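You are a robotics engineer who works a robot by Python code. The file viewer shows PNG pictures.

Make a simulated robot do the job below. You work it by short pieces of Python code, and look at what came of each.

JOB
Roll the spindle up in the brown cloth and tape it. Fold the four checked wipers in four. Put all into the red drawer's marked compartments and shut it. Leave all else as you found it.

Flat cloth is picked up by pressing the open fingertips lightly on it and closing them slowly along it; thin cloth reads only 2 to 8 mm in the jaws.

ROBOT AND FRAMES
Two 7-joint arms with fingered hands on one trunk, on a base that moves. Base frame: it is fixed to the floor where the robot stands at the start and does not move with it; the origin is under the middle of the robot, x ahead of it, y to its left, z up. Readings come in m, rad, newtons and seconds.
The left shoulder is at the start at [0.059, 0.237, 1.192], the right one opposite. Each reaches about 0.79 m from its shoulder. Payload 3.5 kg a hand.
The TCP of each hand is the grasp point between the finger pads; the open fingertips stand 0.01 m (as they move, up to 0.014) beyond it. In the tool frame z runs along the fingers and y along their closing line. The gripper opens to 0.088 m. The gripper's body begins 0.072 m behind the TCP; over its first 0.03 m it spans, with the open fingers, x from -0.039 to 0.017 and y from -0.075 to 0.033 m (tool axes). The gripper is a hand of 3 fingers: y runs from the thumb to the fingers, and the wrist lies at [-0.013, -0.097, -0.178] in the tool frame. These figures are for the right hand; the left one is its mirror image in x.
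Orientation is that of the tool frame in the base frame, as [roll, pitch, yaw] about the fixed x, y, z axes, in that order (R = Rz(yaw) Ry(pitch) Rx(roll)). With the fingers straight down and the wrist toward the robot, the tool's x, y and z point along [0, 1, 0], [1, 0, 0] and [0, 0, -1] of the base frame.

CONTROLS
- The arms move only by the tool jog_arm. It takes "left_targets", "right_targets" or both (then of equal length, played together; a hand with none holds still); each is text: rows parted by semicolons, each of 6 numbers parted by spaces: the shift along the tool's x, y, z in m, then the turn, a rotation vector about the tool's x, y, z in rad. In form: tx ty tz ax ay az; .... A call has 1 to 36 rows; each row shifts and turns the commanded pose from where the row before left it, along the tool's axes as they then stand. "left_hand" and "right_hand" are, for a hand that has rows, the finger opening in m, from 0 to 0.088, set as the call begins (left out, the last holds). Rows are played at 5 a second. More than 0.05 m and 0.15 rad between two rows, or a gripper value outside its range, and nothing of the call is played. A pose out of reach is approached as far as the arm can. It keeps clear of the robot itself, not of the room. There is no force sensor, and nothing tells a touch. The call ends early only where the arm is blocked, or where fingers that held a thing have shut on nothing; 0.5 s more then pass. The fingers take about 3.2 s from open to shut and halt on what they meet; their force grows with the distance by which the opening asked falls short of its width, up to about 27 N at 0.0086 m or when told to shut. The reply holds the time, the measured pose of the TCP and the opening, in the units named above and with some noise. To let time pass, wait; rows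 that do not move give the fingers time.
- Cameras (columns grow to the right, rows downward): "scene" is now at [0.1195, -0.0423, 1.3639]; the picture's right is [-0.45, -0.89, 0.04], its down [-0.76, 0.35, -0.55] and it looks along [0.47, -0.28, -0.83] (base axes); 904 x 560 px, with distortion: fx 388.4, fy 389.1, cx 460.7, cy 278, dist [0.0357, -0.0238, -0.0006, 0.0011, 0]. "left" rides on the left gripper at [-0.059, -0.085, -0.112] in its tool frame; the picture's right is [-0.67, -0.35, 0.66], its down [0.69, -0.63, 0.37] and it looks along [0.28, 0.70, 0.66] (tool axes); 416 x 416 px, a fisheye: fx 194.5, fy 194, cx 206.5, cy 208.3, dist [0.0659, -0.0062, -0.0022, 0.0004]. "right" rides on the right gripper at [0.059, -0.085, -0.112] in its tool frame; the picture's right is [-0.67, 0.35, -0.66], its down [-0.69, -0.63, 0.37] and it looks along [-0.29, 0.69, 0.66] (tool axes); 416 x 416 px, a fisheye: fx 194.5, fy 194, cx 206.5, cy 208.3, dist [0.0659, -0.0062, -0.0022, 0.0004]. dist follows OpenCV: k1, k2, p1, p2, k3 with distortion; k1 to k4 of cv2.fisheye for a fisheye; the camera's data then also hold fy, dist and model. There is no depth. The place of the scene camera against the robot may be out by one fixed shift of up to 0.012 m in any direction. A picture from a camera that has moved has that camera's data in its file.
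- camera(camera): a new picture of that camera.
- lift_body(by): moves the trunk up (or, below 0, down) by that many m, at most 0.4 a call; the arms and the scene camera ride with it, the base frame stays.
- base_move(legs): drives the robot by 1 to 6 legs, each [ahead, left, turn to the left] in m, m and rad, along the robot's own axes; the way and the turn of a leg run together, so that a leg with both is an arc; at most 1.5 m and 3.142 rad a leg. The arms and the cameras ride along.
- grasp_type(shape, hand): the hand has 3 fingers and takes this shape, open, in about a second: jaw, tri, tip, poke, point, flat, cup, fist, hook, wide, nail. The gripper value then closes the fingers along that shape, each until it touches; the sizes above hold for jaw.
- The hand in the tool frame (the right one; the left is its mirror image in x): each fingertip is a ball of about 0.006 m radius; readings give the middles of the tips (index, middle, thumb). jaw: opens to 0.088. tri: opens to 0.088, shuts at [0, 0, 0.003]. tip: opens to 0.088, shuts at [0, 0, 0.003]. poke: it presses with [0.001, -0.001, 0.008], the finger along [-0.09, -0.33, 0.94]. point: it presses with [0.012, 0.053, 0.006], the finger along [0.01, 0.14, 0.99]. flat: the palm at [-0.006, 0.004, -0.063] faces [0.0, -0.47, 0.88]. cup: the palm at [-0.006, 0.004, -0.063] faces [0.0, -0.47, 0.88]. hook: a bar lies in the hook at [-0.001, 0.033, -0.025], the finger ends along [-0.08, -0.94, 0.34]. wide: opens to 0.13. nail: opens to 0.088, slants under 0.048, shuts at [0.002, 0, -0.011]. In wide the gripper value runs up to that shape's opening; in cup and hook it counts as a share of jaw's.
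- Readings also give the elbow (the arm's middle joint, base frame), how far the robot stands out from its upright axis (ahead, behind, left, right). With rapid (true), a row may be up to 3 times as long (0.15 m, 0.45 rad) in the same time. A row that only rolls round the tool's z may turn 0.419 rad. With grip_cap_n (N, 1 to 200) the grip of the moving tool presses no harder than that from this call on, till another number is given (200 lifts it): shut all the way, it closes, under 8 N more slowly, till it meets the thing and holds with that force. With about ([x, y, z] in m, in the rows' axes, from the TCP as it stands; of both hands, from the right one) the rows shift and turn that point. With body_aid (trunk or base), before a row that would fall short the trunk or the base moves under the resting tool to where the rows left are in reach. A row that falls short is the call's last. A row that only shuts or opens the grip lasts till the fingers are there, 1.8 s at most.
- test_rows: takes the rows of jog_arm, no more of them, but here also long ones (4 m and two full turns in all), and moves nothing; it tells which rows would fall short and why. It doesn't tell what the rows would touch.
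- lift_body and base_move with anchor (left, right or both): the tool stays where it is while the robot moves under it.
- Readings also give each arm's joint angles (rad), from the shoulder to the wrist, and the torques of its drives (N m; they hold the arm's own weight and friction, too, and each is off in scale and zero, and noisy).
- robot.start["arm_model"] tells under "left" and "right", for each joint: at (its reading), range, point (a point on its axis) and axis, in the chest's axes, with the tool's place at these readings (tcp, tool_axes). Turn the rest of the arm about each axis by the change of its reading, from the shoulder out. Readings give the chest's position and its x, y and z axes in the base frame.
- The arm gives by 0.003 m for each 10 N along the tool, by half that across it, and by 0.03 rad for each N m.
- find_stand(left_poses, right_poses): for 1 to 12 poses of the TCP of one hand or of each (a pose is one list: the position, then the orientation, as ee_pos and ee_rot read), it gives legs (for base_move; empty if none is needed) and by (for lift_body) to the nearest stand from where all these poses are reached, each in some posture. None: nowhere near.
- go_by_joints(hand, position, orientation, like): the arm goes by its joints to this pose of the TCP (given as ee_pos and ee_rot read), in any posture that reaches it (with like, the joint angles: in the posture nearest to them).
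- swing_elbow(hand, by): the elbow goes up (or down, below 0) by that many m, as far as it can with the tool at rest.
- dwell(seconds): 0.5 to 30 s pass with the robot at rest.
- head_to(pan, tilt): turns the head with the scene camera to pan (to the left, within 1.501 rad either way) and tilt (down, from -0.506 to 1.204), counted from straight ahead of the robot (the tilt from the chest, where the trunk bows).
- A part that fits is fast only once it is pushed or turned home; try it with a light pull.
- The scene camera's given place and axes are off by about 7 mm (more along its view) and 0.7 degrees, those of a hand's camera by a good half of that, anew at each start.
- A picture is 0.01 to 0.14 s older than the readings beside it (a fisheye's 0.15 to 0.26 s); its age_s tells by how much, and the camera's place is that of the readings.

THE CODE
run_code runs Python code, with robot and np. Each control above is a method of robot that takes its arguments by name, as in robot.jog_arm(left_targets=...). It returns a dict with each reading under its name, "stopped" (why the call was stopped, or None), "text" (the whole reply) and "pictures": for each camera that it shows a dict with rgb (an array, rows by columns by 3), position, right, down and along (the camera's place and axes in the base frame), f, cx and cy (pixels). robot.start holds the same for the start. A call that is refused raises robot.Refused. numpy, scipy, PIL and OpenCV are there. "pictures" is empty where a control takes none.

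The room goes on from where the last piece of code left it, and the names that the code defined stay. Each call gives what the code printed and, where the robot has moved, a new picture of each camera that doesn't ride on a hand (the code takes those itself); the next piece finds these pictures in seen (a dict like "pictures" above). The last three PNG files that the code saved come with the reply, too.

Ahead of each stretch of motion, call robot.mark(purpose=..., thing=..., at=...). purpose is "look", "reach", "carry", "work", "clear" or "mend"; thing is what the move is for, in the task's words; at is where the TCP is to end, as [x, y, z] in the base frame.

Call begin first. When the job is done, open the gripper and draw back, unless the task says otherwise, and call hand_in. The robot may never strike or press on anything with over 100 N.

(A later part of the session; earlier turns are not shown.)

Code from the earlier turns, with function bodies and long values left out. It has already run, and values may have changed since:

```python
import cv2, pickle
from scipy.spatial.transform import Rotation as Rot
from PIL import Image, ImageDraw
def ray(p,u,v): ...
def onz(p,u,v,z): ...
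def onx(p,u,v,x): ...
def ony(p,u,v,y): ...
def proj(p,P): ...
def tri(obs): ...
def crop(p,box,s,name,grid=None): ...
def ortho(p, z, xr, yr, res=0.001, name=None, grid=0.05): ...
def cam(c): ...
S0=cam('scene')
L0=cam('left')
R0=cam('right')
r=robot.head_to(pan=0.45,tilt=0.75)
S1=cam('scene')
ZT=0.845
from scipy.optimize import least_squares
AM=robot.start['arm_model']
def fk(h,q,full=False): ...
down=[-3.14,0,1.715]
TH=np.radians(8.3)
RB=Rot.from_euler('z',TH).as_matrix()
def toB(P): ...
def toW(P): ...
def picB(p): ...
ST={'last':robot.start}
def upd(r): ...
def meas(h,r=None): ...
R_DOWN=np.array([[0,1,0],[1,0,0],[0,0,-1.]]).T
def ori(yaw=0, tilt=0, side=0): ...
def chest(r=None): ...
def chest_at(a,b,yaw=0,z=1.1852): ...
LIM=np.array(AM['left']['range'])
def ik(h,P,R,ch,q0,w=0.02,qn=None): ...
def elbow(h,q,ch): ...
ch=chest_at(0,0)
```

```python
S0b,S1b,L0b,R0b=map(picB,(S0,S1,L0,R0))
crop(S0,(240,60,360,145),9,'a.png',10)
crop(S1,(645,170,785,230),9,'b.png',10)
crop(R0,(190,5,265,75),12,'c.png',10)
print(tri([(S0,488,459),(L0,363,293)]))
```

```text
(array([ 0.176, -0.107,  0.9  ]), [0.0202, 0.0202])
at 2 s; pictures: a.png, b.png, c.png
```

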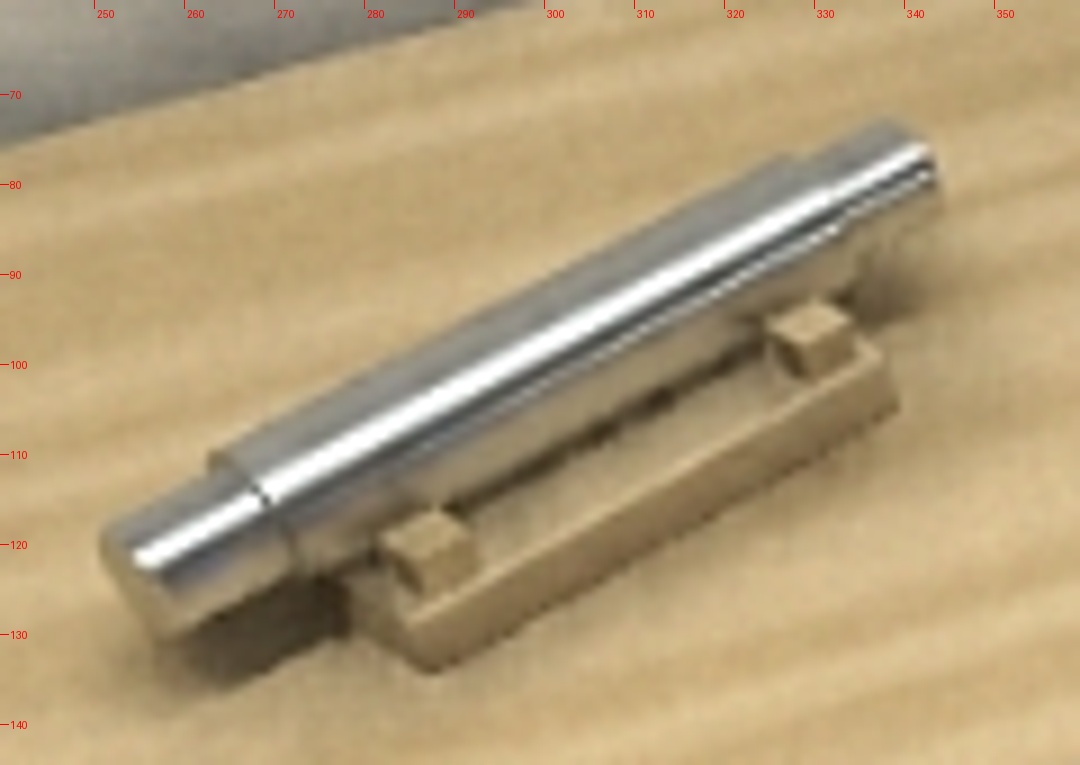

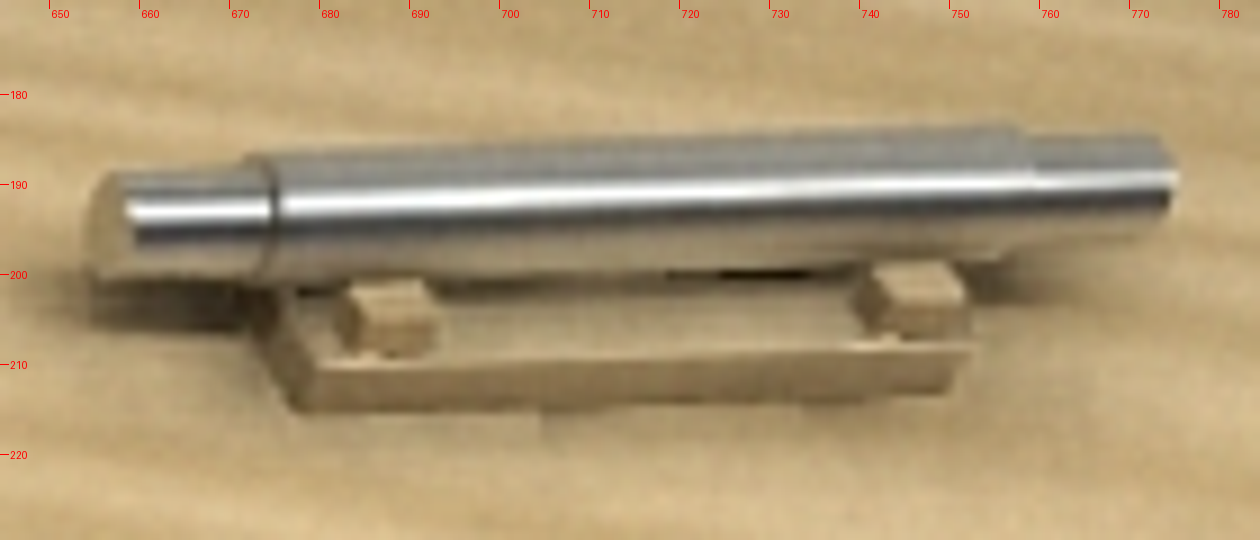

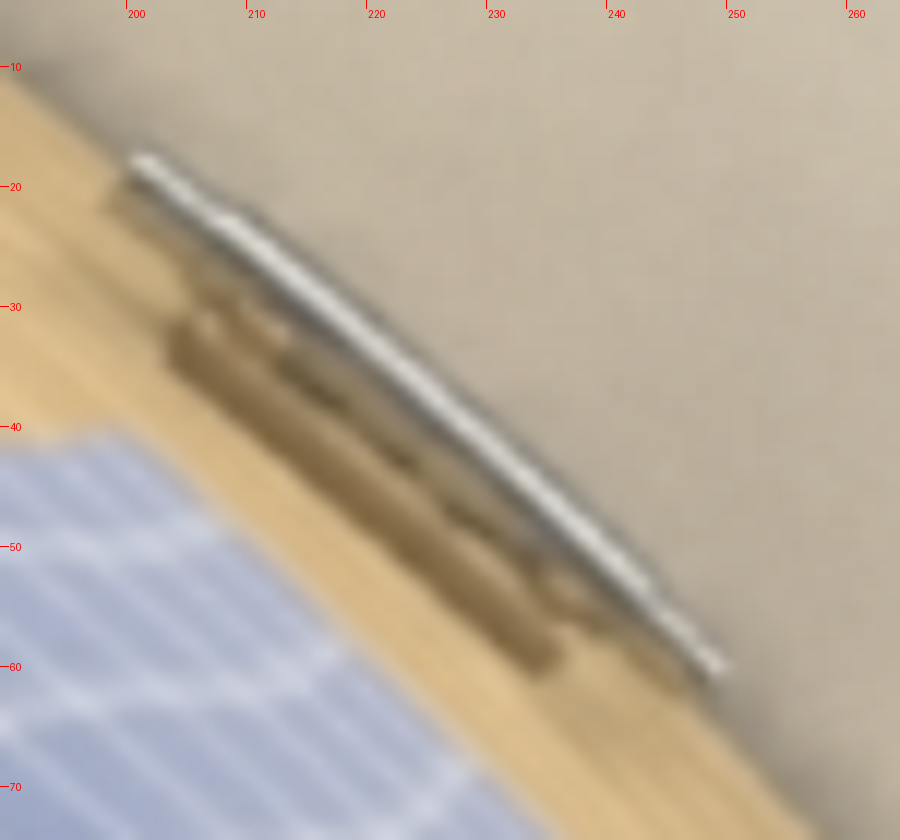

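```python
A,ra=tri([(S0b,254.5,124.5),(S1b,657,194.5),(R0b,200,20)])
Bq,rb=tri([(S0b,340,79.5),(S1b,772,190),(R0b,248,62)])
print(A,ra,Bq,rb,np.linalg.norm(A-Bq),(A+Bq)/2)
for z in (0.875,0.88,0.885):
    print(z,onz(S0b,254.5,124.5,z),onz(S0b,340,79.5,z),onz(S1b,657,194.5,z),onz(S1b,772,190,z))
print('cradle',onz(S0b,287,134.3,ZT),onz(S0b,339.5,105,ZT),onz(S1b,677.5,215,ZT),onz(S1b,749.5,213,ZT))
d=np.linalg.norm((A+Bq)/2-S1b['position']); print('dia',np.arccos(ray(S1b,715,185)[1]@ray(S1b,716,200)[1])*d)

CMD={h:meas(h) for h in ('left','right')}
def sync(h=None):
    for k in ([h] if h else ['left','right']): CMD[k]=meas(k)
def slerp(R0,R1,t): return R0@Rot.from_rotvec(Rot.from_matrix(R0.T@R1).as_rotvec()*t).as_matrix()
def ang(R0,R1): return np.linalg.norm(Rot.from_matrix(R0.T@R1).as_rotvec())
def dense(start,wps,blend=0.03):
    # polyline of poses with rounded corners -> dense list of (P,R,segment parameter)
    pts=[start]+[(np.array(p,float),r) for p,r in wps]
    out=[]
    n=len(pts)
    def at(s):
        i=min(int(s),n-2); t=s-i
        return pts[i][0]+(pts[i+1][0]-pts[i][0])*t, slerp(pts[i][1],pts[i+1][1],t)
    L=[max(np.linalg.norm(pts[i+1][0]-pts[i][0]),1e-6) for i in range(n-1)]
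    def f(s):
        k=int(round(s))
        if blend>0 and 0<k<n-1:
            da=min(0.45,blend/L[k-1]); db=min(0.45,blend/L[k])
            if k-da<s<k+db:
                t=0.5*(s-(k-da))/da if s<k else 0.5+0.5*(s-k)/db
                a=at(k-da);b=pts[k];c=at(k+db)
                return (1-t)**2*a[0]+2*t*(1-t)*b[0]+t*t*c[0], slerp(slerp(a[1],b[1],t),slerp(b[1],c[1],t),t)
        return at(s)
    return f,n-1
def plan(left=None,right=None,v=0.04,w=0.13,blend=0.03,ease=True):
    # left/right: lists of (P,R) of equal length; v may be a list (per segment), in m per row
    H={h:dense(CMD[h],wp,blend) for h,wp in (('left',left),('right',right)) if wp}
    ns=max(x[1] for x in H.values())
    vs=list(v) if np.ndim(v) else [v]*ns
    ss=np.linspace(0,ns,ns*40+1)
    D={h:[f(s*n/ns) for s in ss] for h,(f,n) in H.items()}
    cost=np.zeros(len(ss))
    for i in range(1,len(ss)):
        vv=vs[min(int(ss[i-1]+1e-9),ns-1)]
        cost[i]=max(max(np.linalg.norm(D[h][i][0]-D[h][i-1][0])/vv,ang(D[h][i-1][1],D[h][i][1])/w) for h in D)+1e-7
    c=np.cumsum(cost); T=c[-1]
    if ease and T>2:
        N=int(np.ceil(T+1)); wt=np.ones(N); wt[0]=wt[-1]=0.5
    else:
        N=max(1,int(np.ceil(T))); wt=np.ones(N)
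    tt=np.cumsum(wt)/wt.sum()*T
    sv=np.interp(tt,c,ss)
    return {h:[f(s*n/ns) for s in sv] for h,(f,n) in H.items()}
def rows(start,poses):
    out=[];P,R=start
    for p,r in poses:
        out.append(np.r_[R.T@(p-P),Rot.from_matrix(R.T@r).as_rotvec()]);P,R=p,r
    return '; '.join(' '.join('%.5f'%x for x in o) for o in out)
def status(r=None):
    r=r or ST['last']
    for h in ('left','right'):
        P,R=meas(h,r)
        print(h,P.round(4),'dP',((P-CMD[h][0])*1000).round(1),'dR %.3f'%ang(R,CMD[h][1]),'w',r[h+'_width'],'elb',toB(r[h+'_elbow']),'q',r[h+'_joint angles'])
    x=r['robot x, y, heading']; print('base',toB([x[0],x[1],0])[:2],'%.1f'%np.degrees(x[2]-TH),'chest',chest(r)[0],'t',r['time_s'],'stopped',r['stopped'])
def test(pl):
    a={h+'_targets':rows(CMD[h],ps[:36]) for h,ps in pl.items()}
    n=len(next(iter(pl.values())))
    if n>36:
        idx=np.linspace(0,n-1,36).round().astype(int)
        a={h+'_targets':rows(CMD[h],[ps[i] for i in idx]) for h,ps in pl.items()}
    r=robot.test_rows(**a); print(n,'rows:',r['text']); return r
def play(pl,lw=None,rw=None,quiet=False,**kw):
    n=len(next(iter(pl.values())))
    for i in range(0,n,36):
        a={h+'_targets':rows(CMD[h],ps[i:i+36]) for h,ps in pl.items()}
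        if lw is not None: a['left_hand']=lw
        if rw is not None: a['right_hand']=rw
        r=upd(robot.jog_arm(**a,**kw))
        for h,ps in pl.items(): CMD[h]=ps[i:i+36][-1]
        extra=[l for l in r['text'].split('\n') if not any(l.startswith(k) for k in robot.start.keys())]
        if extra: print('NOTE',extra)
        if r['stopped']:
            status(); raise RuntimeError('stopped: %s'%r['stopped'])
    if not quiet: status()
    return r
def go(left=None,right=None,lw=None,rw=None,v=0.04,w=0.13,blend=0.03,quiet=False,**kw):
    return play(plan(left,right,v,w,blend),lw,rw,quiet,**kw)
def mark(purpose,thing,at): robot.mark(purpose=purpose,thing=thing,at=[float(x) for x in toW(at)])
def rpy(R): return [float(x) for x in Rot.from_matrix(RB@R).as_euler('xyz')]
PICS=[]
def snap(c='scene'):
    p=picB(cam(c)); p['cam']=c; p['state']=ST['last']; PICS.append(p); return p
def save(p,name,s=1):
    im=Image.fromarray(p['rgb']); im.resize((int(im.width*s),int(im.height*s)),Image.BICUBIC).save(name)
upd(r) if 'left_ee_pos' in r else None
sync(); status()
ch=chest()
for P,o in [([0.36,0.22,0.95],(-8,20)),([0.36,0.25,0.96],(-20,25))]:
    q,e1,e2=ik('left',P,ori(*o),ch,np.array([-0.1,1.1,-0.2,2.1,0.7,-0.9,1.0])); print(q,e1,e2,elbow('left',q,ch))
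```

```text
[ 0.891 -0.142  0.869] [0.008, 0.0026, 0.0061] [ 0.951 -0.356  0.87 ] [0.0108, 0.0043, 0.0065] 0.22210166672805728 [ 0.921 -0.249  0.869]
0.875 [ 0.875 -0.133  0.875] [ 0.934 -0.341  0.875] [ 0.88  -0.142  0.875] [ 0.947 -0.358  0.875]
0.88 [ 0.868 -0.132  0.88 ] [ 0.926 -0.338  0.88 ] [ 0.873 -0.141  0.88 ] [ 0.939 -0.354  0.88 ]
0.885 [ 0.86  -0.132  0.885] [ 0.918 -0.335  0.885] [ 0.865 -0.139  0.885] [ 0.931 -0.35   0.885]
cradle [ 0.859 -0.181  0.845] [ 0.896 -0.314  0.845] [ 0.863 -0.19   0.845] [ 0.902 -0.325  0.845]
dia 0.030338768447163614
left [ 0.27  -0.076  0.854] dP [0. 0. 0.] dR 0.000 w 0.0879 elb [0.35  0.179 1.039] q [1.168, 0.244, -1.585, 2.161, 2.548, 2.534, -2.11]
right [ 0.24  -0.415  0.855] dP [0. 0. 0.] dR 0.000 w 0.0876 elb [-0.103 -0.524  1.139] q [-0.553, 1.374, 0.023, 2.382, 0.738, -0.925, 1.204]
base [-0.002  0.001] -8.5 chest [ 0.002 -0.002  1.185] t 1.6 stopped None
[-0.34   1.049 -0.001  2.503  0.615 -0.957  1.085] 0.04873901184341961 0.16400923114387425 [0.045 0.499 1.042]
[-1.142  1.827  0.441  2.503 -0.457 -0.72   2.331] 0.01815781274367909 0.07086841251484463 [0.116 0.521 1.26 ]
at 2 s; pictures: none, as the robot has not moved
```

```python
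ch=chest()
def tool_pts(h,P,R):
    s=1 if h=='right' else -1
    L=np.array([[0,0.05,0.008],[0,-0.05,0.008],[0.059*s,-0.085,-0.112],[-0.013*s,-0.097,-0.178]])
    return P+L@R.T
qL=np.array(ST['last']['left_joint angles'])
for P,o in [([0.46,0.15,1.0],(-28,15)),([0.44,0.13,0.98],(-28,10))]:
    q,e1,e2=ik('left',P,ori(*o),ch,np.array([0.3,0.9,-0.4,2.1,0.8,-1.2,0.9])); print(q,e1,e2,elbow('left',q,ch))
    for t in np.linspace(0,1,9):
        p,R=fk('left',qL+(q-qL)*t); p=ch[1]@p+ch[0]; R=ch[1]@R
        print('  ',p,R[:,2],tool_pts('left',p,R)[:,2].min().round(3))
pl=plan(right=[([0.27,-0.42,0.94],ori(-2,5)),([0.44,-0.33,0.99],ori(8,15))]); test(pl)
```

```text
[ 0.415  1.106 -0.291  2.416  1.125 -1.428  1.129] 1.465012727264e-05 9.887862362289696e-05 [0.218 0.47  1.058]
   [ 0.27  -0.075  0.856] [ 0.001  0.002 -1.   ] 0.848
   [ 0.343 -0.146  0.941] [ 0.213 -0.561 -0.8  ] 0.922
   [ 0.387 -0.161  1.056] [ 0.305 -0.883 -0.356] 1.031
   [ 0.384 -0.139  1.149] [ 0.18  -0.983  0.014] 1.076
   [ 0.351 -0.111  1.185] [-0.062 -0.995  0.077] 1.087
   [ 0.326 -0.088  1.157] [-0.217 -0.961 -0.172] 1.098
   [ 0.34  -0.052  1.087] [-0.171 -0.815 -0.554] 1.047
   [0.395 0.025 1.02 ] [ 0.016 -0.518 -0.855] 0.992
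   [0.46 0.15 1.  ] [ 0.229 -0.122 -0.966] 0.979
[ 0.484  1.046 -0.406  2.44   1.151 -1.587  1.243] 2.1073326460213513e-05 0.00016229984374987352 [0.235 0.454 1.047]
   [ 0.27  -0.075  0.856] [ 0.001  0.002 -1.   ] 0.848
   [ 0.336 -0.151  0.943] [ 0.203 -0.573 -0.794] 0.923
   [ 0.368 -0.173  1.058] [ 0.25  -0.905 -0.344] 1.032
   [ 0.354 -0.156  1.149] [ 0.073 -0.997  0.013] 1.076
   [ 0.312 -0.13   1.179] [-0.201 -0.979  0.044] 1.086
   [ 0.285 -0.106  1.143] [-0.358 -0.905 -0.231] 1.097
   [ 0.303 -0.069  1.068] [-0.297 -0.734 -0.611] 1.031
   [0.365 0.008 0.999] [-0.088 -0.445 -0.891] 0.976
   [0.44 0.13 0.98] [ 0.153 -0.082 -0.985] 0.963
9 rows: every row is in reach
right fingertips at the last pose, as now bent (base frame): [[0.526, -0.243, 1.002], [0.532, -0.257, 1.002], [0.436, -0.275, 0.978]]
at 2 s; pictures: scene
```

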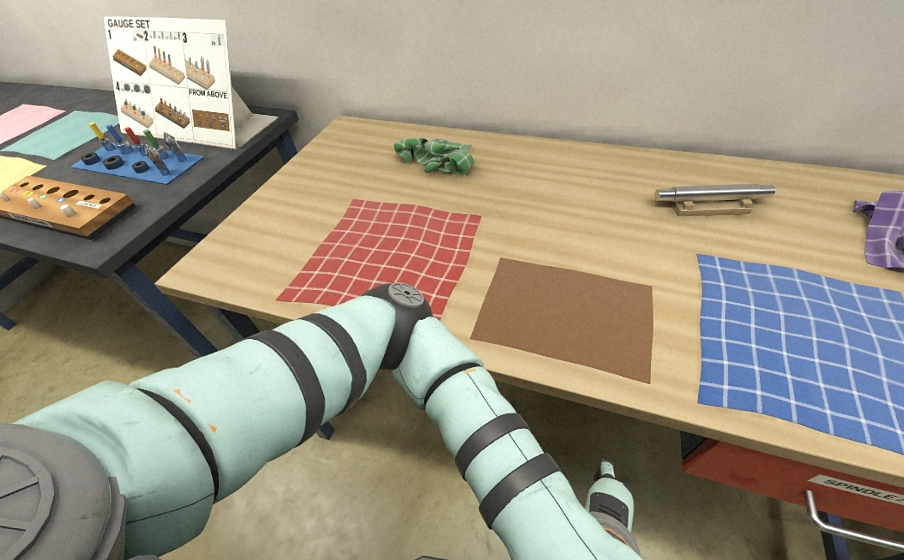

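```python
PL=np.array([0.46,0.15,1.0]);RL=ori(-28,15)
q,_,_=ik('left',PL,RL,chest(),np.array([0.3,0.9,-0.4,2.1,0.8,-1.2,0.9]))
mark('reach','brown cloth',PL)
try:
    r=upd(robot.go_by_joints(hand='left',position=[float(x) for x in toW(PL)],orientation=rpy(RL),like=[float(x) for x in q]))
    print(r['text'][:300]); CMD['left']=(PL,RL); status()
    mark('reach','spindle',[0.44,-0.33,0.99])
    go(right=[([0.27,-0.42,0.94],ori(-2,5)),([0.44,-0.33,0.99],ori(8,15))],rw=0.06)
except robot.Refused as e: print('refused',e)
```

```text
time_s: 6.1
left_ee_pos: [0.4337, 0.2142, 1.0002]
left_ee_rot: [2.882, -0.002, 1.231]
left_width: 0.0879
left_shape: jaw
left_fingertips: [[-0.0041, 0.0491, 0.0022], [0.0087, 0.0501, 0.0029], [-0.0006, -0.05, 0.001]]
left_joint angles: [0.424, 1.119, -0.298, 2.423, 1.126, -1.429, 1.145]
left_joint t
left [0.46  0.149 1.   ] dP [ 0.1 -0.7  0.2] dR 0.005 w 0.0879 elb [0.219 0.471 1.062] q [0.424, 1.119, -0.298, 2.423, 1.126, -1.429, 1.145]
right [ 0.24  -0.415  0.855] dP [0.1 0.6 0. ] dR 0.000 w 0.0876 elb [-0.103 -0.524  1.139] q [-0.553, 1.374, 0.021, 2.379, 0.738, -0.922, 1.203]
base [-0.002  0.001] -8.5 chest [ 0.001 -0.001  1.185] t 6.1 stopped None
NOTE ["right joints allow a turn about the tool's z of: [1.222, -4.887]"]
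left [0.46 0.15 1.  ] dP [-0.   0.2  0.2] dR 0.003 w 0.0879 elb [0.218 0.472 1.062] q [0.421, 1.122, -0.291, 2.428, 1.129, -1.431, 1.147]
right [ 0.44  -0.328  0.99 ] dP [-0.3  1.8  0.4] dR 0.006 w 0.0627 elb [ 0.074 -0.535  1.122] q [0.525, 1.33, -0.464, 2.231, 1.066, -1.1, 1.101]
base [-0.002  0.001] -8.5 chest [ 0.003 -0.     1.184] t 8.3 stopped None
at 8 s; pictures: scene
```

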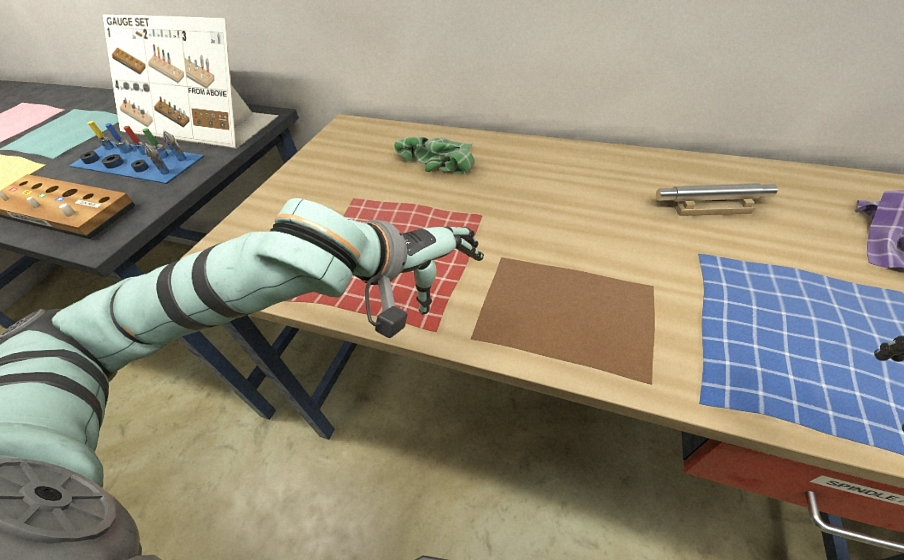

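```python
for p,c in ((S0b,'scene'),(S1b,'scene'),(L0b,'left'),(R0b,'right')):
    p['cam']=c; p['state']=robot.start; PICS.append(p)
S2=snap();L2=snap('left');R2=snap('right')
print('edge',[onz(S2,u,v,ZT) for u,v in [(450,348),(600,389),(690,415)]],[onz(S0b,u,v,ZT) for u,v in [(200,396),(400,285),(654,151)]])
def base_pose():
    x=ST['last']['robot x, y, heading']; p=toB([x[0],x[1],0]); return p[0],p[1],x[2]-TH
def drive(a,b,yaw=0,**kw):
    a0,b0,y0=base_pose(); dy=np.radians(yaw)-y0
    d=np.array([a-a0,b-b0]); m=y0+dy/2
    k=1 if abs(dy)<1e-4 else (dy/2)/np.sin(dy/2)
    leg=[float(k*(d[0]*np.cos(m)+d[1]*np.sin(m))),float(k*(-d[0]*np.sin(m)+d[1]*np.cos(m))),float(dy)]
    r=upd(robot.base_move(legs=[leg],**kw)); sync(); status(); return r
def head(pan,tilt):
    return upd(robot.head_to(pan=pan,tilt=tilt))
mark('reach','spindle',[0.66,-0.26,0.99])
drive(0.175,0.0,0)
head(-0.2,0.85)
S3=snap();L3=snap('left');R3=snap('right')
save(L3,'a.png',2);save(R3,'b.png',2)
```

```text
edge [array([0.436, 0.16 , 0.845]), array([ 0.431, -0.068,  0.845]), array([ 0.426, -0.184,  0.845])] [array([0.416, 0.109, 0.845]), array([ 0.421, -0.188,  0.845]), array([ 0.416, -0.793,  0.845])]
left [0.612 0.217 0.999] dP [0. 0. 0.] dR 0.000 w 0.0879 elb [0.324 0.499 1.062] q [0.422, 1.122, -0.291, 2.426, 1.131, -1.431, 1.147]
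right [ 0.663 -0.26   0.989] dP [0. 0. 0.] dR 0.000 w 0.0627 elb [ 0.33  -0.518  1.122] q [0.525, 1.328, -0.466, 2.225, 1.065, -1.096, 1.098]
base [0.178 0.001] 0.3 chest [0.182 0.    1.184] t 10.2 stopped None
at 12 s; pictures: scene, a.png, b.png
```

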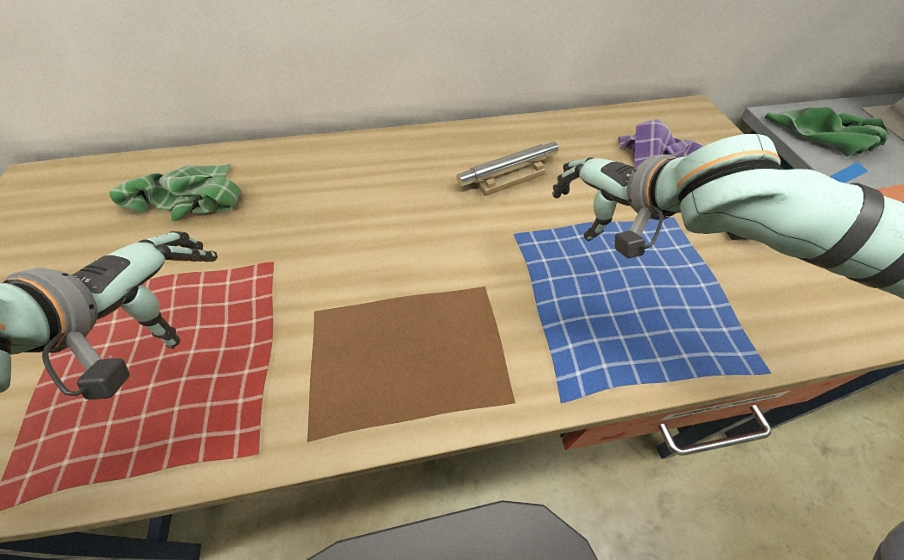

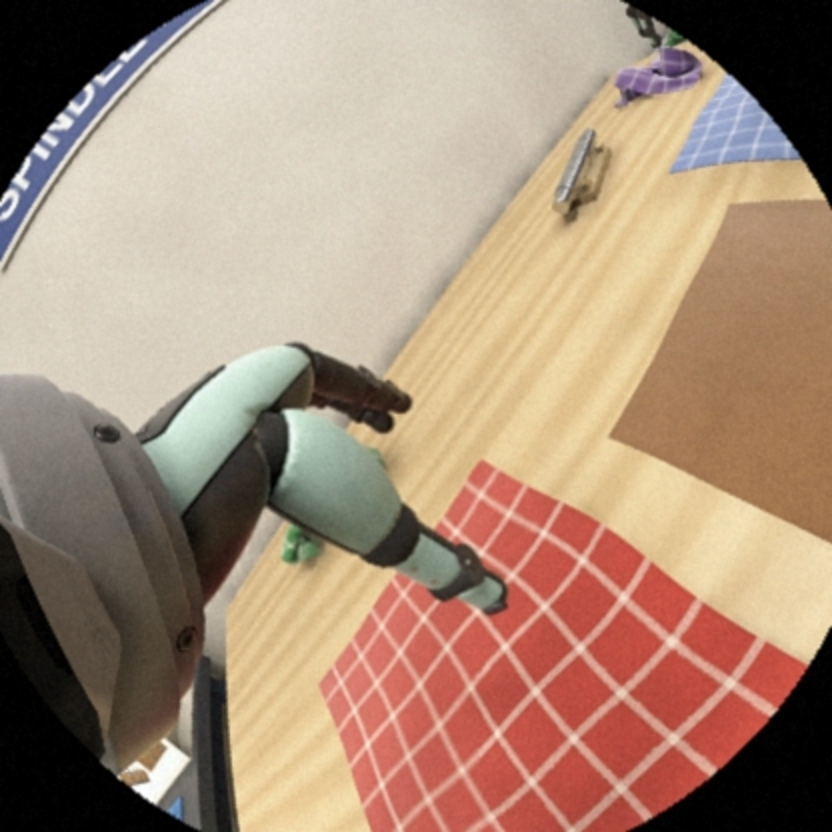

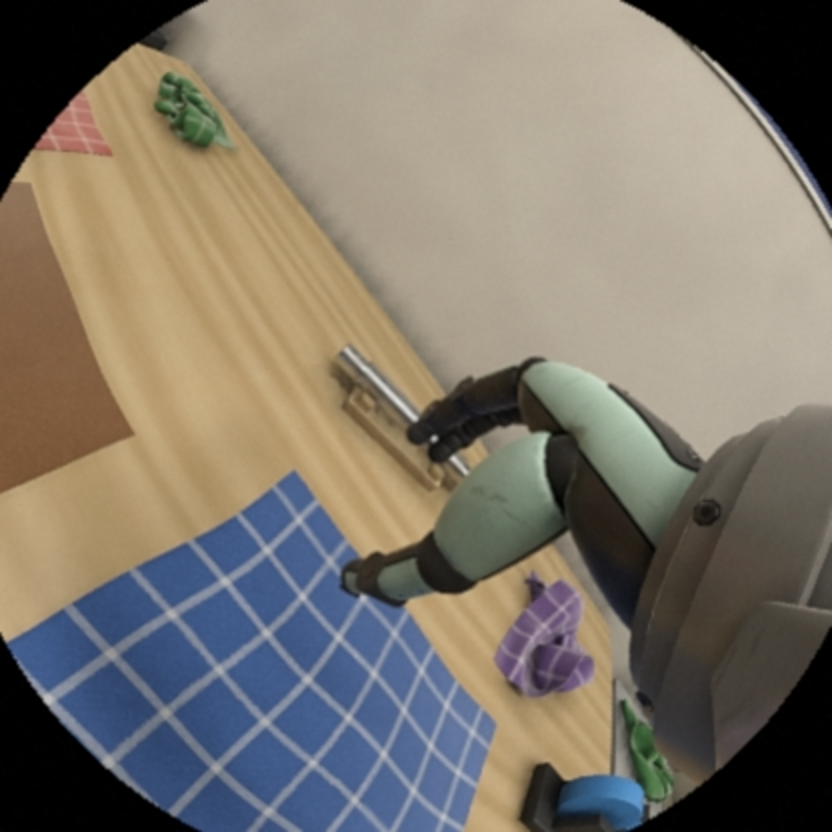

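```python
CAL={c:np.zeros(6) for c in ('scene','left','right')}; CAL['shift']=np.zeros(3)
def corr(p,cal=None):
    cal=cal or CAL
    if 'raw' in p: p=p['raw']
    x=cal[p['cam']]; A=np.stack([p['right'],p['down'],p['along']],1)
    U,_,Vt=np.linalg.svd(A); A=U@Vt
    q=dict(p); q['raw']=p
    q['position']=p['position']+A@x[:3]+(cal['shift'] if p['cam']=='scene' else 0)
    A2=A@Rot.from_rotvec(x[3:]).as_matrix()
    q['right'],q['down'],q['along']=A2[:,0],A2[:,1],A2[:,2]
    return q
def patch(p,a,b,half,z,res=0.001):
    im=ortho(p,z,(a-half,a+half+1e-6),(b-half,b+half+1e-6),res)
    return im
def feats(pics,ref,pts,z,search=0.016):
    obs=[]
    for k,(a,b) in enumerate(pts):
        T=patch(ref,a,b,0.026,z).astype(np.float32)
        T=T.min(2) if k<NG else T[...,1]
        for i,p in enumerate(pics):
            cs=np.array([[a+sa*0.03,b+sb*0.03,z] for sa in(-1,1) for sb in(-1,1)])
            uv=proj(p,cs); H,W=p['rgb'].shape[:2]
            if (uv<2).any() or (uv[:,0]>W-3).any() or (uv[:,1]>H-3).any(): continue
            if p['model']=='fisheye' and (np.hypot(uv[:,0]-207,uv[:,1]-208)>226).any(): continue
            J=np.stack([uv[2]-uv[0],uv[1]-uv[0]]); 
            if np.linalg.svd(J)[1][1]<9: continue
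            I=patch(p,a,b,0.026+search,z).astype(np.float32); I=I.min(2) if k<NG else I[...,1]
            m=cv2.matchTemplate(I,T,cv2.TM_CCOEFF_NORMED); r,c=np.unravel_index(m.argmax(),m.shape)
            if m[r,c]<0.8 or r in(0,m.shape[0]-1) or c in(0,m.shape[1]-1): continue
            dr=0.5*(m[r-1,c]-m[r+1,c])/(m[r-1,c]-2*m[r,c]+m[r+1,c]); dc=0.5*(m[r,c-1]-m[r,c+1])/(m[r,c-1]-2*m[r,c]+m[r,c+1])
            P=[a-(r+dr-(m.shape[0]-1)/2)*0.001,b-(c+dc-(m.shape[1]-1)/2)*0.001,z]
            obs.append((k,i,proj(p,P)[0]))
    return obs
ortho(S3,ZT,(0.38,1.15),(-0.85,0.75),0.001,'o0.png')
pts=[(a,b) for a in np.arange(0.49,0.74,0.04) for b in np.arange(-0.45,-0.22,0.04)]+[(a,b) for a in np.arange(0.49,0.74,0.04) for b in np.arange(0.24,0.48,0.04)]
NG=len(pts)
pts+=[tuple(onz(S3,u,v,ZT)[:2]) for u,v in [(314,311),(485,287),(514,403),(307,441),(513,234),(273,262)]]
def BA(pics,obs,npts,P0,extra=None):
    from scipy.sparse import lil_matrix
    def unpack(x):
        cal={'scene':x[0:6],'left':x[6:12],'right':x[12:18],'shift':x[18:21]}
        return cal,x[21],x[22:].reshape(-1,2)
    byi={}
    for k,i,uv in obs: byi.setdefault(i,[]).append((k,uv))
    def f(x):
        cal,z,P=unpack(x); out=[]
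        for i,l in byi.items():
            p=corr(pics[i],cal); ks=[k for k,_ in l]
            out.append((proj(p,np.c_[P[ks],np.full(len(ks),z)])-np.array([u for _,u in l])).ravel()/0.5)
        for p,X,uv in (extra or []):
            out.append((proj(corr(p,cal),X)[0]-uv)/0.5)
        out.append(x[0:3]/0.006);out.append(x[3:6]/0.01)
        for o in(6,12): out.append(x[o:o+3]/0.003);out.append(x[o+3:o+6]/0.006)
        out.append(x[18:21]/0.005)
        return np.concatenate(out)
    x0=np.r_[CAL['scene'],CAL['left'],CAL['right'],CAL['shift'],ZT,np.array(P0).ravel()]
    s=least_squares(f,x0,loss='soft_l1',x_scale=0.01,max_nfev=25)
    cal,z,P=unpack(s.x); r=f(s.x)*0.5; o=0
    for i,l in byi.items():
        n=2*len(l); print(i,pics[i]['cam'],len(l),'rms px',np.sqrt((r[o:o+n]**2).mean()).round(2),np.median(np.abs(r[o:o+n])).round(2)); o+=n
    if extra: print('extra',r[o:o+2*len(extra)].reshape(-1,2))
    return cal,z,P
obs=feats(PICS,S3,pts,ZT); print(len(obs))
cal,z,P=BA(PICS,obs,len(pts),pts); print(cal,z)
```

```text
278
0 scene 47 rms px 0.07 0.03
3 right 8 rms px 0.19 0.15
7 scene 90 rms px 0.05 0.01
1 scene 56 rms px 0.12 0.08
4 scene 37 rms px 0.14 0.14
6 right 27 rms px 0.11 0.07
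9 right 13 rms px 0.1 0.06
{'scene': array([ 0.009, -0.002,  0.005,  0.003,  0.001,  0.013]), 'left': array([ 0.,  0., -0.,  0., -0.,  0.]), 'right': array([ 0.001, -0.001, -0.005, -0.004, -0.004,  0.005]), 'shift': array([0.005, 0.001, 0.001])} 0.8488365893863842
at 12 s; pictures: o0.png
```

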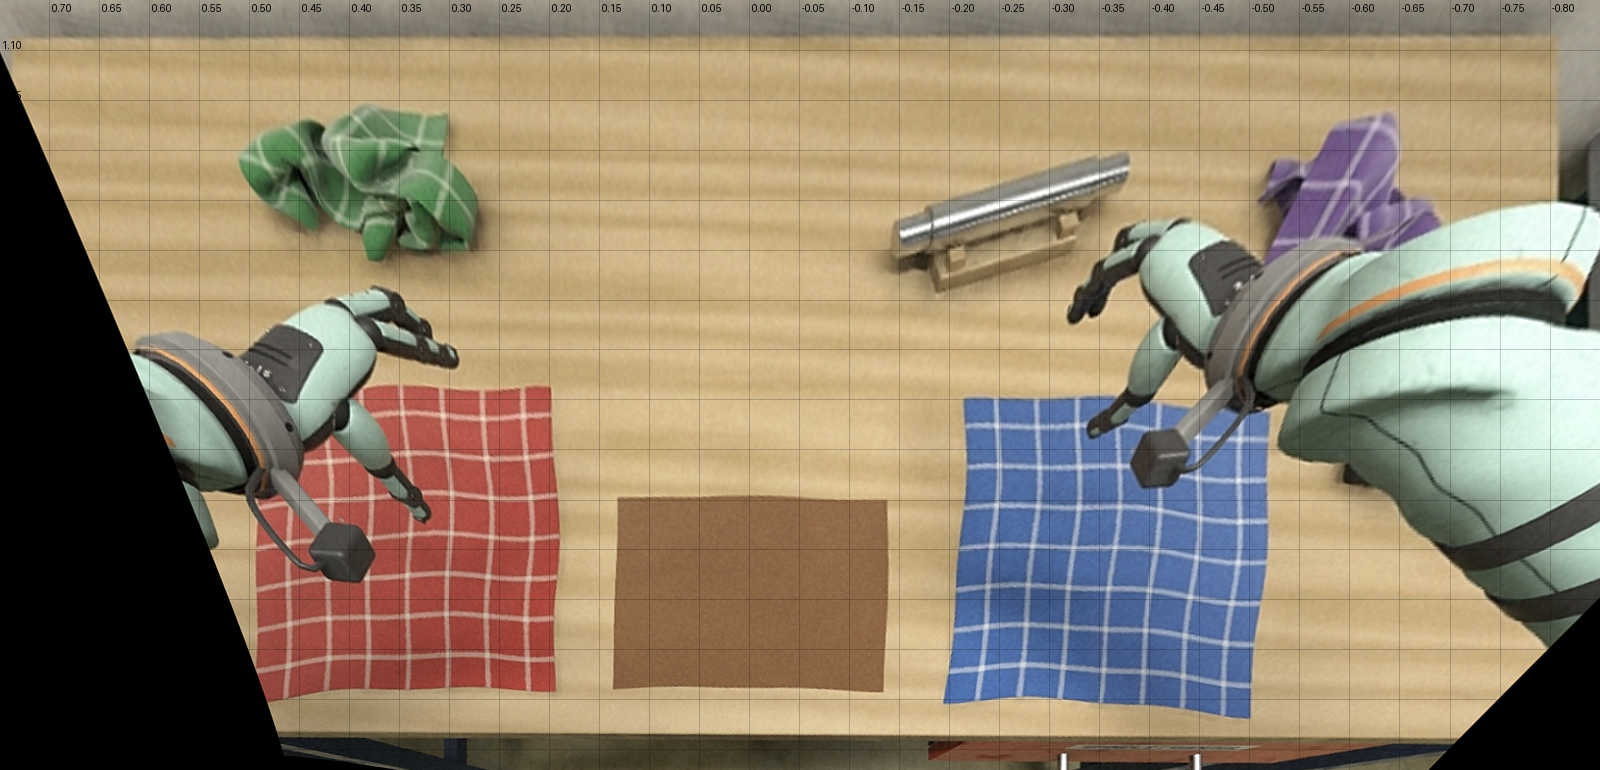

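```python
CAL.update(cal); ZT=z
pts=[tuple(x) for x in P]
cp=[corr(p) for p in PICS]
obs=feats(cp,corr(S3),pts,ZT,search=0.02); print(len(obs))
cal,z,P=BA(PICS,obs,len(pts),pts); print(cal,z)
CAL.update(cal); ZT=z
def tips(h,r=None):
    r=r or ST['last']; P,R=meas(h,r); return P+np.array(r[h+'_fingertips'])@R.T
def overlay(p,pts,box,s,rad=None,col=(255,0,0)):
    im=Image.fromarray(p['rgb']).crop(box); im=im.resize((int(im.width*s),int(im.height*s)),Image.BICUBIC); d=ImageDraw.Draw(im)
    for X in pts:
        u,v=proj(p,X)[0]; x=(u-box[0]+.5)*s;y=(v-box[1]+.5)*s
        rr=3 if rad is None else rad/np.linalg.norm(X-p['position'])*p['f']*s
        d.ellipse([x-rr,y-rr,x+rr,y+rr],outline=col)
    return im
def tile(ims,name):
    W=sum(i.width for i in ims);H=max(i.height for i in ims);o=Image.new('RGB',(W,H));x=0
    for i in ims:o.paste(i,(x,0));x+=i.width
    o.save(name)
s3=corr(S3)
tile([overlay(s3,tips('left'),(140,225,240,360),6,0.006),overlay(s3,tips('right'),(535,160,635,260),7,0.006)],'a.png')
tile([overlay(corr(L3),tips('left'),(160,170,280,320),5,0.006),overlay(corr(R3),tips('right'),(150,180,270,320),5,0.006)],'b.png')
```

```text
325
0 scene 46 rms px 0.06 0.04
3 right 8 rms px 0.18 0.16
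7 scene 90 rms px 0.05 0.02
1 scene 56 rms px 0.12 0.09
4 scene 36 rms px 0.14 0.13
6 right 28 rms px 0.14 0.07
2 left 3 rms px 0.27 0.25
5 left 20 rms px 0.11 0.1
9 right 18 rms px 0.15 0.09
8 left 20 rms px 0.17 0.1
{'scene': array([ 0.009, -0.003,  0.004,  0.003,  0.001,  0.013]), 'left': array([ 0.001, -0.001, -0.005, -0.003,  0.004,  0.008]), 'right': array([ 0.001, -0.001, -0.005, -0.004, -0.005,  0.005]), 'shift': array([ 0.004,  0.003, -0.001])} 0.8486861004918621
at 12 s; pictures: a.png, b.png
```

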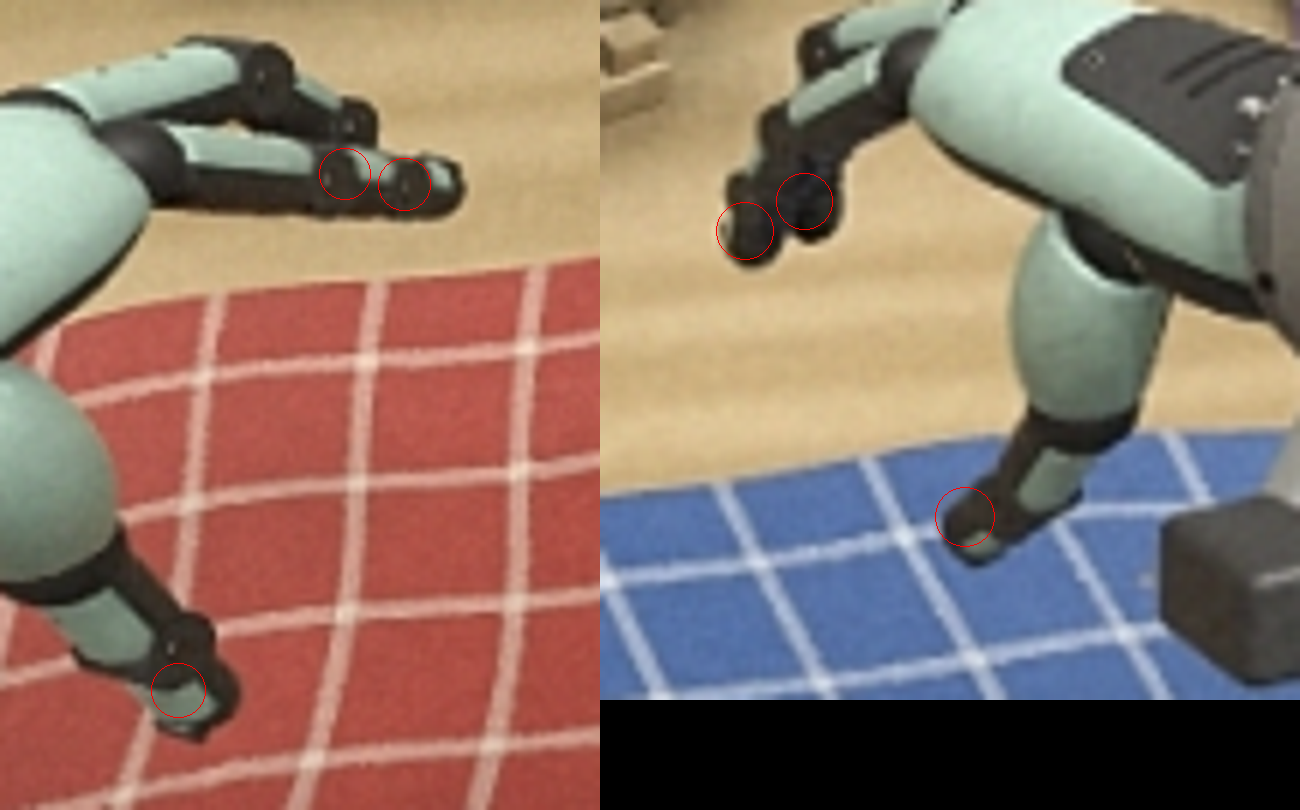

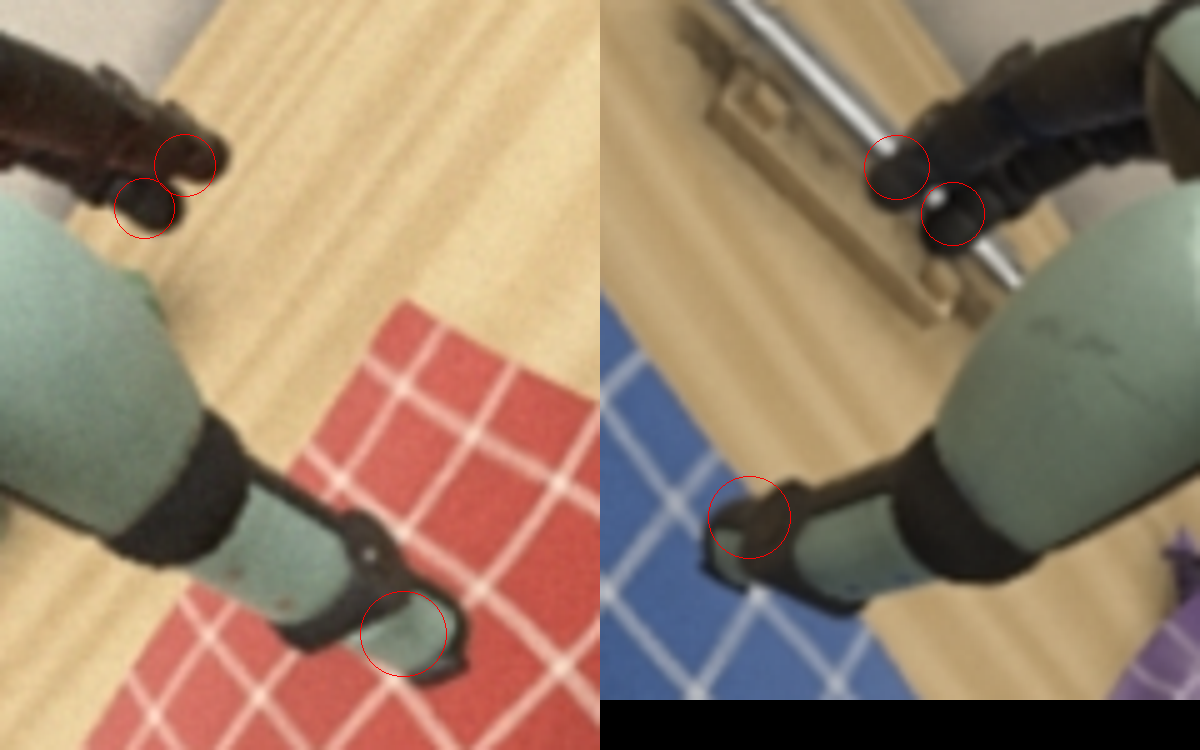

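```python
tl,tr=tips('left'),tips('right')
def zz(x,y,s,b): return np.array([x/s+b[0]-.5,y/s+b[1]-.5])
extra=[(S3,tl[0],zz(437,187,6,(140,225))),(S3,tl[2],zz(197,700,6,(140,225))),
 (S3,tr[0],zz(152,240,7,(535,160))),(S3,tr[1],zz(212,212,7,(535,160))),(S3,tr[2],zz(373,533,7,(535,160))),
 (L3,tl[0],zz(201,160,5,(160,170))),(L3,tl[1],zz(155,205,5,(160,170))),
 (R3,tr[0],zz(294,182,5,(150,180))),(R3,tr[1],zz(350,227,5,(150,180)))]
cal2,z2,P2=BA(PICS,obs,len(pts),P,extra); print(cal2,z2)
print(ST['last']['left_fingertips'],ST['last']['right_fingertips'])
for nm,a,b in (('Lidx',extra[0],extra[5]),('Ridx',extra[2],extra[7]),('Rmid',extra[3],extra[8])):
    X,res=tri([(corr(a[0]),*a[2]),(corr(b[0]),*b[2])]); h='left' if nm[0]=='L' else 'right'
    print(nm,((X-a[1])@meas(h)[1]*1000).round(1),res)
```

```text
0 scene 46 rms px 0.06 0.03
3 right 8 rms px 0.16 0.17
7 scene 90 rms px 0.05 0.02
1 scene 56 rms px 0.12 0.1
4 scene 36 rms px 0.14 0.13
6 right 28 rms px 0.16 0.09
2 left 3 rms px 0.28 0.22
5 left 20 rms px 0.11 0.09
9 right 18 rms px 0.18 0.12
8 left 20 rms px 0.17 0.08
extra [[-2.555  0.796]
 [ 0.087 -0.754]
 [ 0.213  0.092]
 [ 0.016 -0.088]
 [-0.14  -1.03 ]
 [-0.359  0.386]
 [ 0.652 -0.056]
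 [ 0.058 -0.002]
 [ 0.006  0.213]]
{'scene': array([ 0.009, -0.005,  0.002,  0.003,  0.   ,  0.012]), 'left': array([-0.001,  0.   , -0.006, -0.002,  0.003,  0.007]), 'right': array([ 0.001, -0.004, -0.005, -0.002, -0.005,  0.005]), 'shift': array([ 0.004,  0.004, -0.001])} 0.8509330254724382
[[-0.0041, 0.0491, 0.0022], [0.0087, 0.0501, 0.0029], [-0.0006, -0.05, 0.001]] [[0.0051, 0.0354, 0.004], [-0.0094, 0.0362, 0.003], [0.0006, -0.0371, 0.0028]]
Lidx [-2.1  2.2  4.5] [0.0006, 0.0006]
Ridx [-1.7 -1.4  2. ] [0.0001, 0.0001]
Rmid [-1.  -2.2  0.9] [0.0001, 0.0001]
at 12 s; pictures: none, as the robot has not moved
```

```python
CAL.update(cal2); ZT=0.850
def snap(c='scene'):
    p=picB(cam(c)); p['cam']=c; p['state']=ST['last']; PICS.append(p); return corr(p)
s0,s1,s3,r3,l3=corr(S0b),corr(S1b),corr(S3),corr(R3),corr(L3)
crop(s3,(445,130,570,205),9,'a.png',10)
crop(r3,(155,160,250,255),10,'b.png',10)
crop(l3,(265,55,320,120),12,'c.png',10)
print([onz(s3,u,v,ZT) for u,v in [(314,311),(485,287),(514,403),(307,441)]])
```

```text
[array([0.663, 0.126, 0.85 ]), array([ 0.655, -0.142,  0.85 ]), array([ 0.466, -0.135,  0.85 ]), array([0.473, 0.132, 0.85 ])]
at 12 s; pictures: a.png, b.png, c.png
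```

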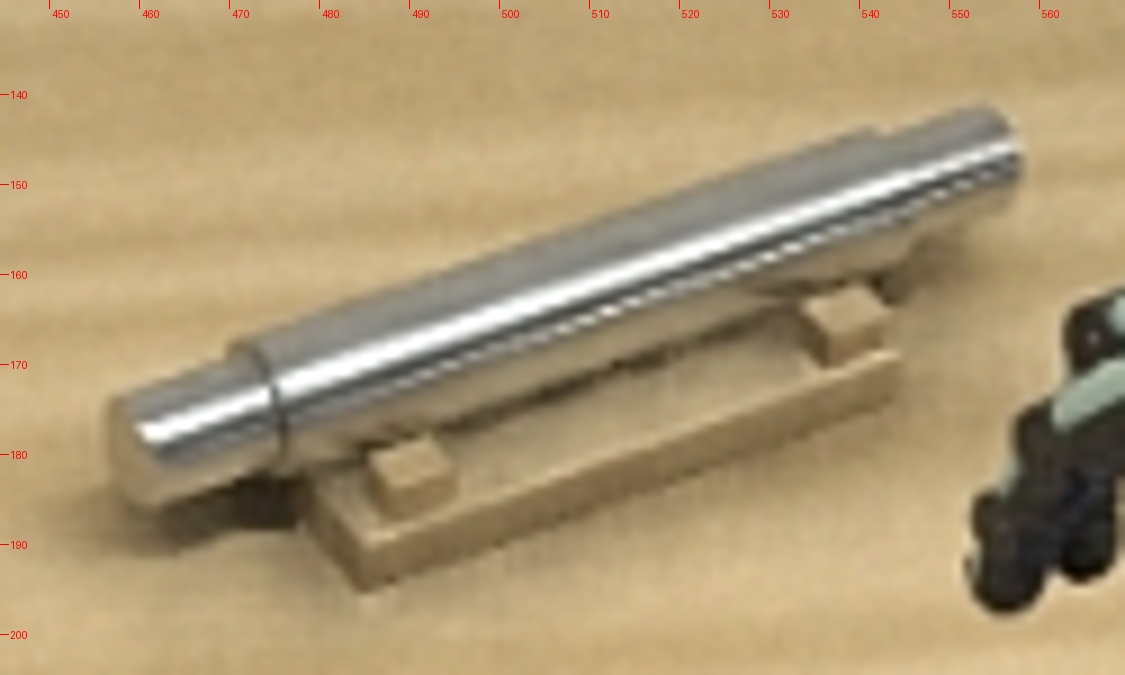

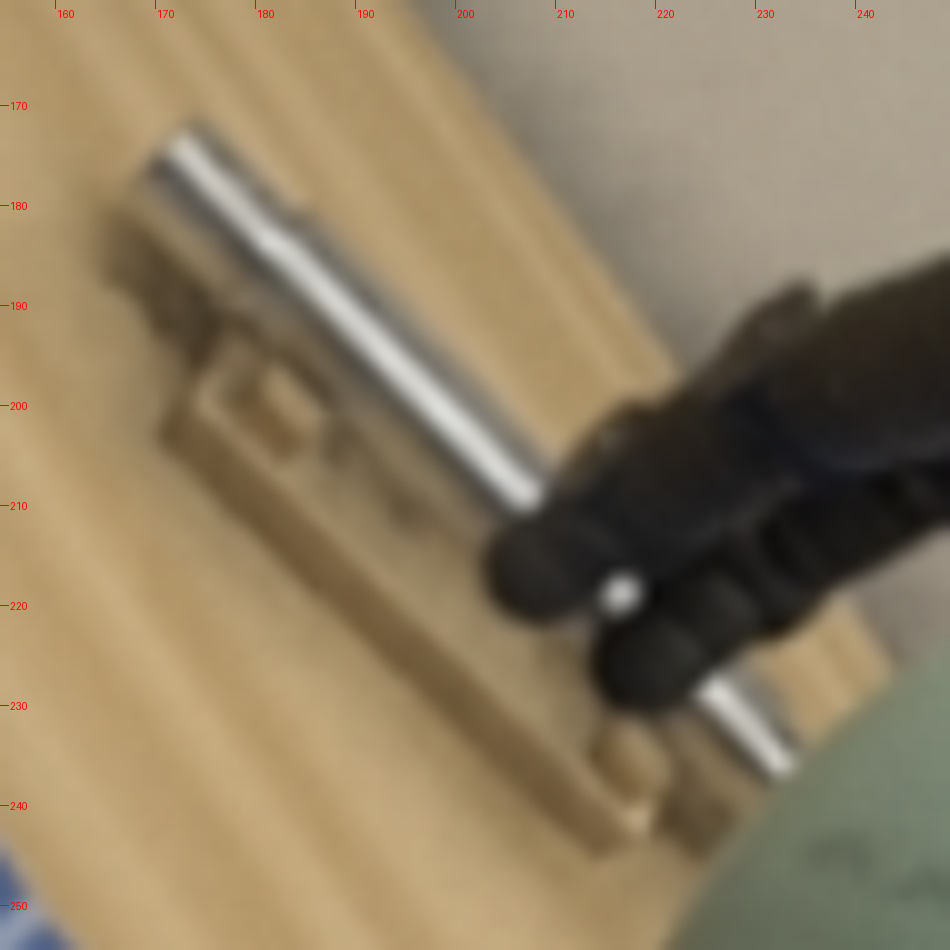

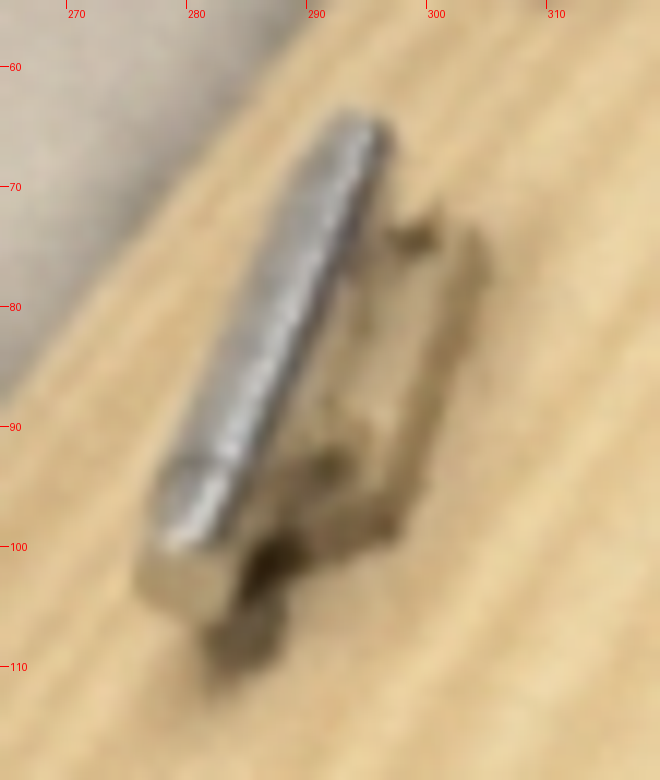

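```python
A,ra=tri([(s0,254.5,124.5),(s1,657,194.5),(s3,459.7,179.7),(r3,170.5,175.5),(l3,279.8,103)])
Bq,rb=tri([(s0,340,79.5),(s1,772,190),(s3,554.7,147.3),(l3,294,68)])
print(A,ra,Bq,rb,np.linalg.norm(A-Bq),(A+Bq)/2)
print('cradle bottom',tri([(s0,287,134.3),(s1,677.5,215),(s3,485,195.3),(r3,170.5,203.5),(l3,297.5,99.5)]))
print('cradle top',tri([(s0,284.8,128.8),(s1,680,210),(s3,485,189.7),(r3,174,199.7)]))
Bq=onz(s3,554.7,147.3,A[2]); C=(A+Bq)/2; print(Bq,C,np.degrees(np.arctan2((Bq-A)[0],-(Bq-A)[1])))
print('dia',np.arccos(ray(s3,505,156.3)[1]@ray(s3,510,171)[1])*np.linalg.norm(C-s3['position']))
ch=chest()
for t in (10,20,25,30):
    q,e1,e2=ik('right',C,ori(17,t),ch,np.array(ST['last']['right_joint angles'])); print(t,q,round(e1,4),round(e2,4))
```

```text
[ 0.882 -0.146  0.88 ] [0.0009, 0.0005, 0.0011, 0.001, 0.0004] [ 0.949 -0.359  0.876] [0.0025, 0.002, 0.0017, 0.0014] 0.222939417420907 [ 0.915 -0.253  0.878]
cradle bottom (array([ 0.866, -0.194,  0.85 ]), [0.0005, 0.0004, 0.0012, 0.0007, 0.0009])
cradle top (array([ 0.863, -0.193,  0.864]), [0.0003, 0.0002, 0.0005, 0.001])
[ 0.941 -0.357  0.88 ] [ 0.912 -0.252  0.88 ] 15.687633223648175
dia 0.029495283715230417
10 [ 1.147  0.5   -0.521  0.549  1.279 -0.803 -0.102] 0.0002 0.0009
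20 [ 1.022  0.585 -0.606  0.766  1.259 -0.577 -0.069] 0.0002 0.0007
25 [ 0.985  0.618 -0.66   0.822  1.259 -0.436 -0.083] 0.0002 0.0008
30 [ 0.988  0.675 -0.824  0.858  1.281 -0.237 -0.059] 0.0002 0.0013
at 12 s; pictures: none, as the robot has not moved
```

```python
C=np.array([0.913,-0.2525,0.879]); Rg=ori(16.3,8)
G=C+np.array([0,0,0.002])
pl=plan(right=[(G+[-0.012,-0.003,0.065],ori(16.3,14)),(G,Rg)],v=[0.04,0.015],blend=0.03)
r=test(pl)
if 'every row' in r['text']:
    mark('reach','spindle',G)
    play(pl,rw=0.048)
    print(ST['last']['right_fingertips'])
    R4=snap('right'); save(R4,'a.png',2)
```

```text
12 rows: every row is in reach
right fingertips at the last pose, as now bent (base frame): [[0.968, -0.099, 0.885], [0.974, -0.112, 0.886], [0.905, -0.134, 0.876]]
NOTE ["right joints allow a turn about the tool's z of: [0.0, 0.0]"]
left [0.61  0.217 1.   ] dP [-2.2  0.2  1. ] dR 0.004 w 0.0879 elb [0.323 0.5   1.062] q [0.419, 1.124, -0.29, 2.429, 1.129, -1.431, 1.148]
right [ 0.91  -0.253  0.884] dP [-2.8 -0.7  3.1] dR 0.005 w 0.049 elb [ 0.51  -0.319  1.091] q [1.175, 0.555, -0.7, 0.599, 1.367, -0.812, 0.016]
base [0.178 0.001] 0.3 chest [0.181 0.001 1.184] t 15.1 stopped None
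[[0.0052, 0.0295, 0.0036], [-0.0091, 0.0296, 0.0026], [-0.0006, -0.0301, 0.0029]]
at 15 s; pictures: scene, a.png
```

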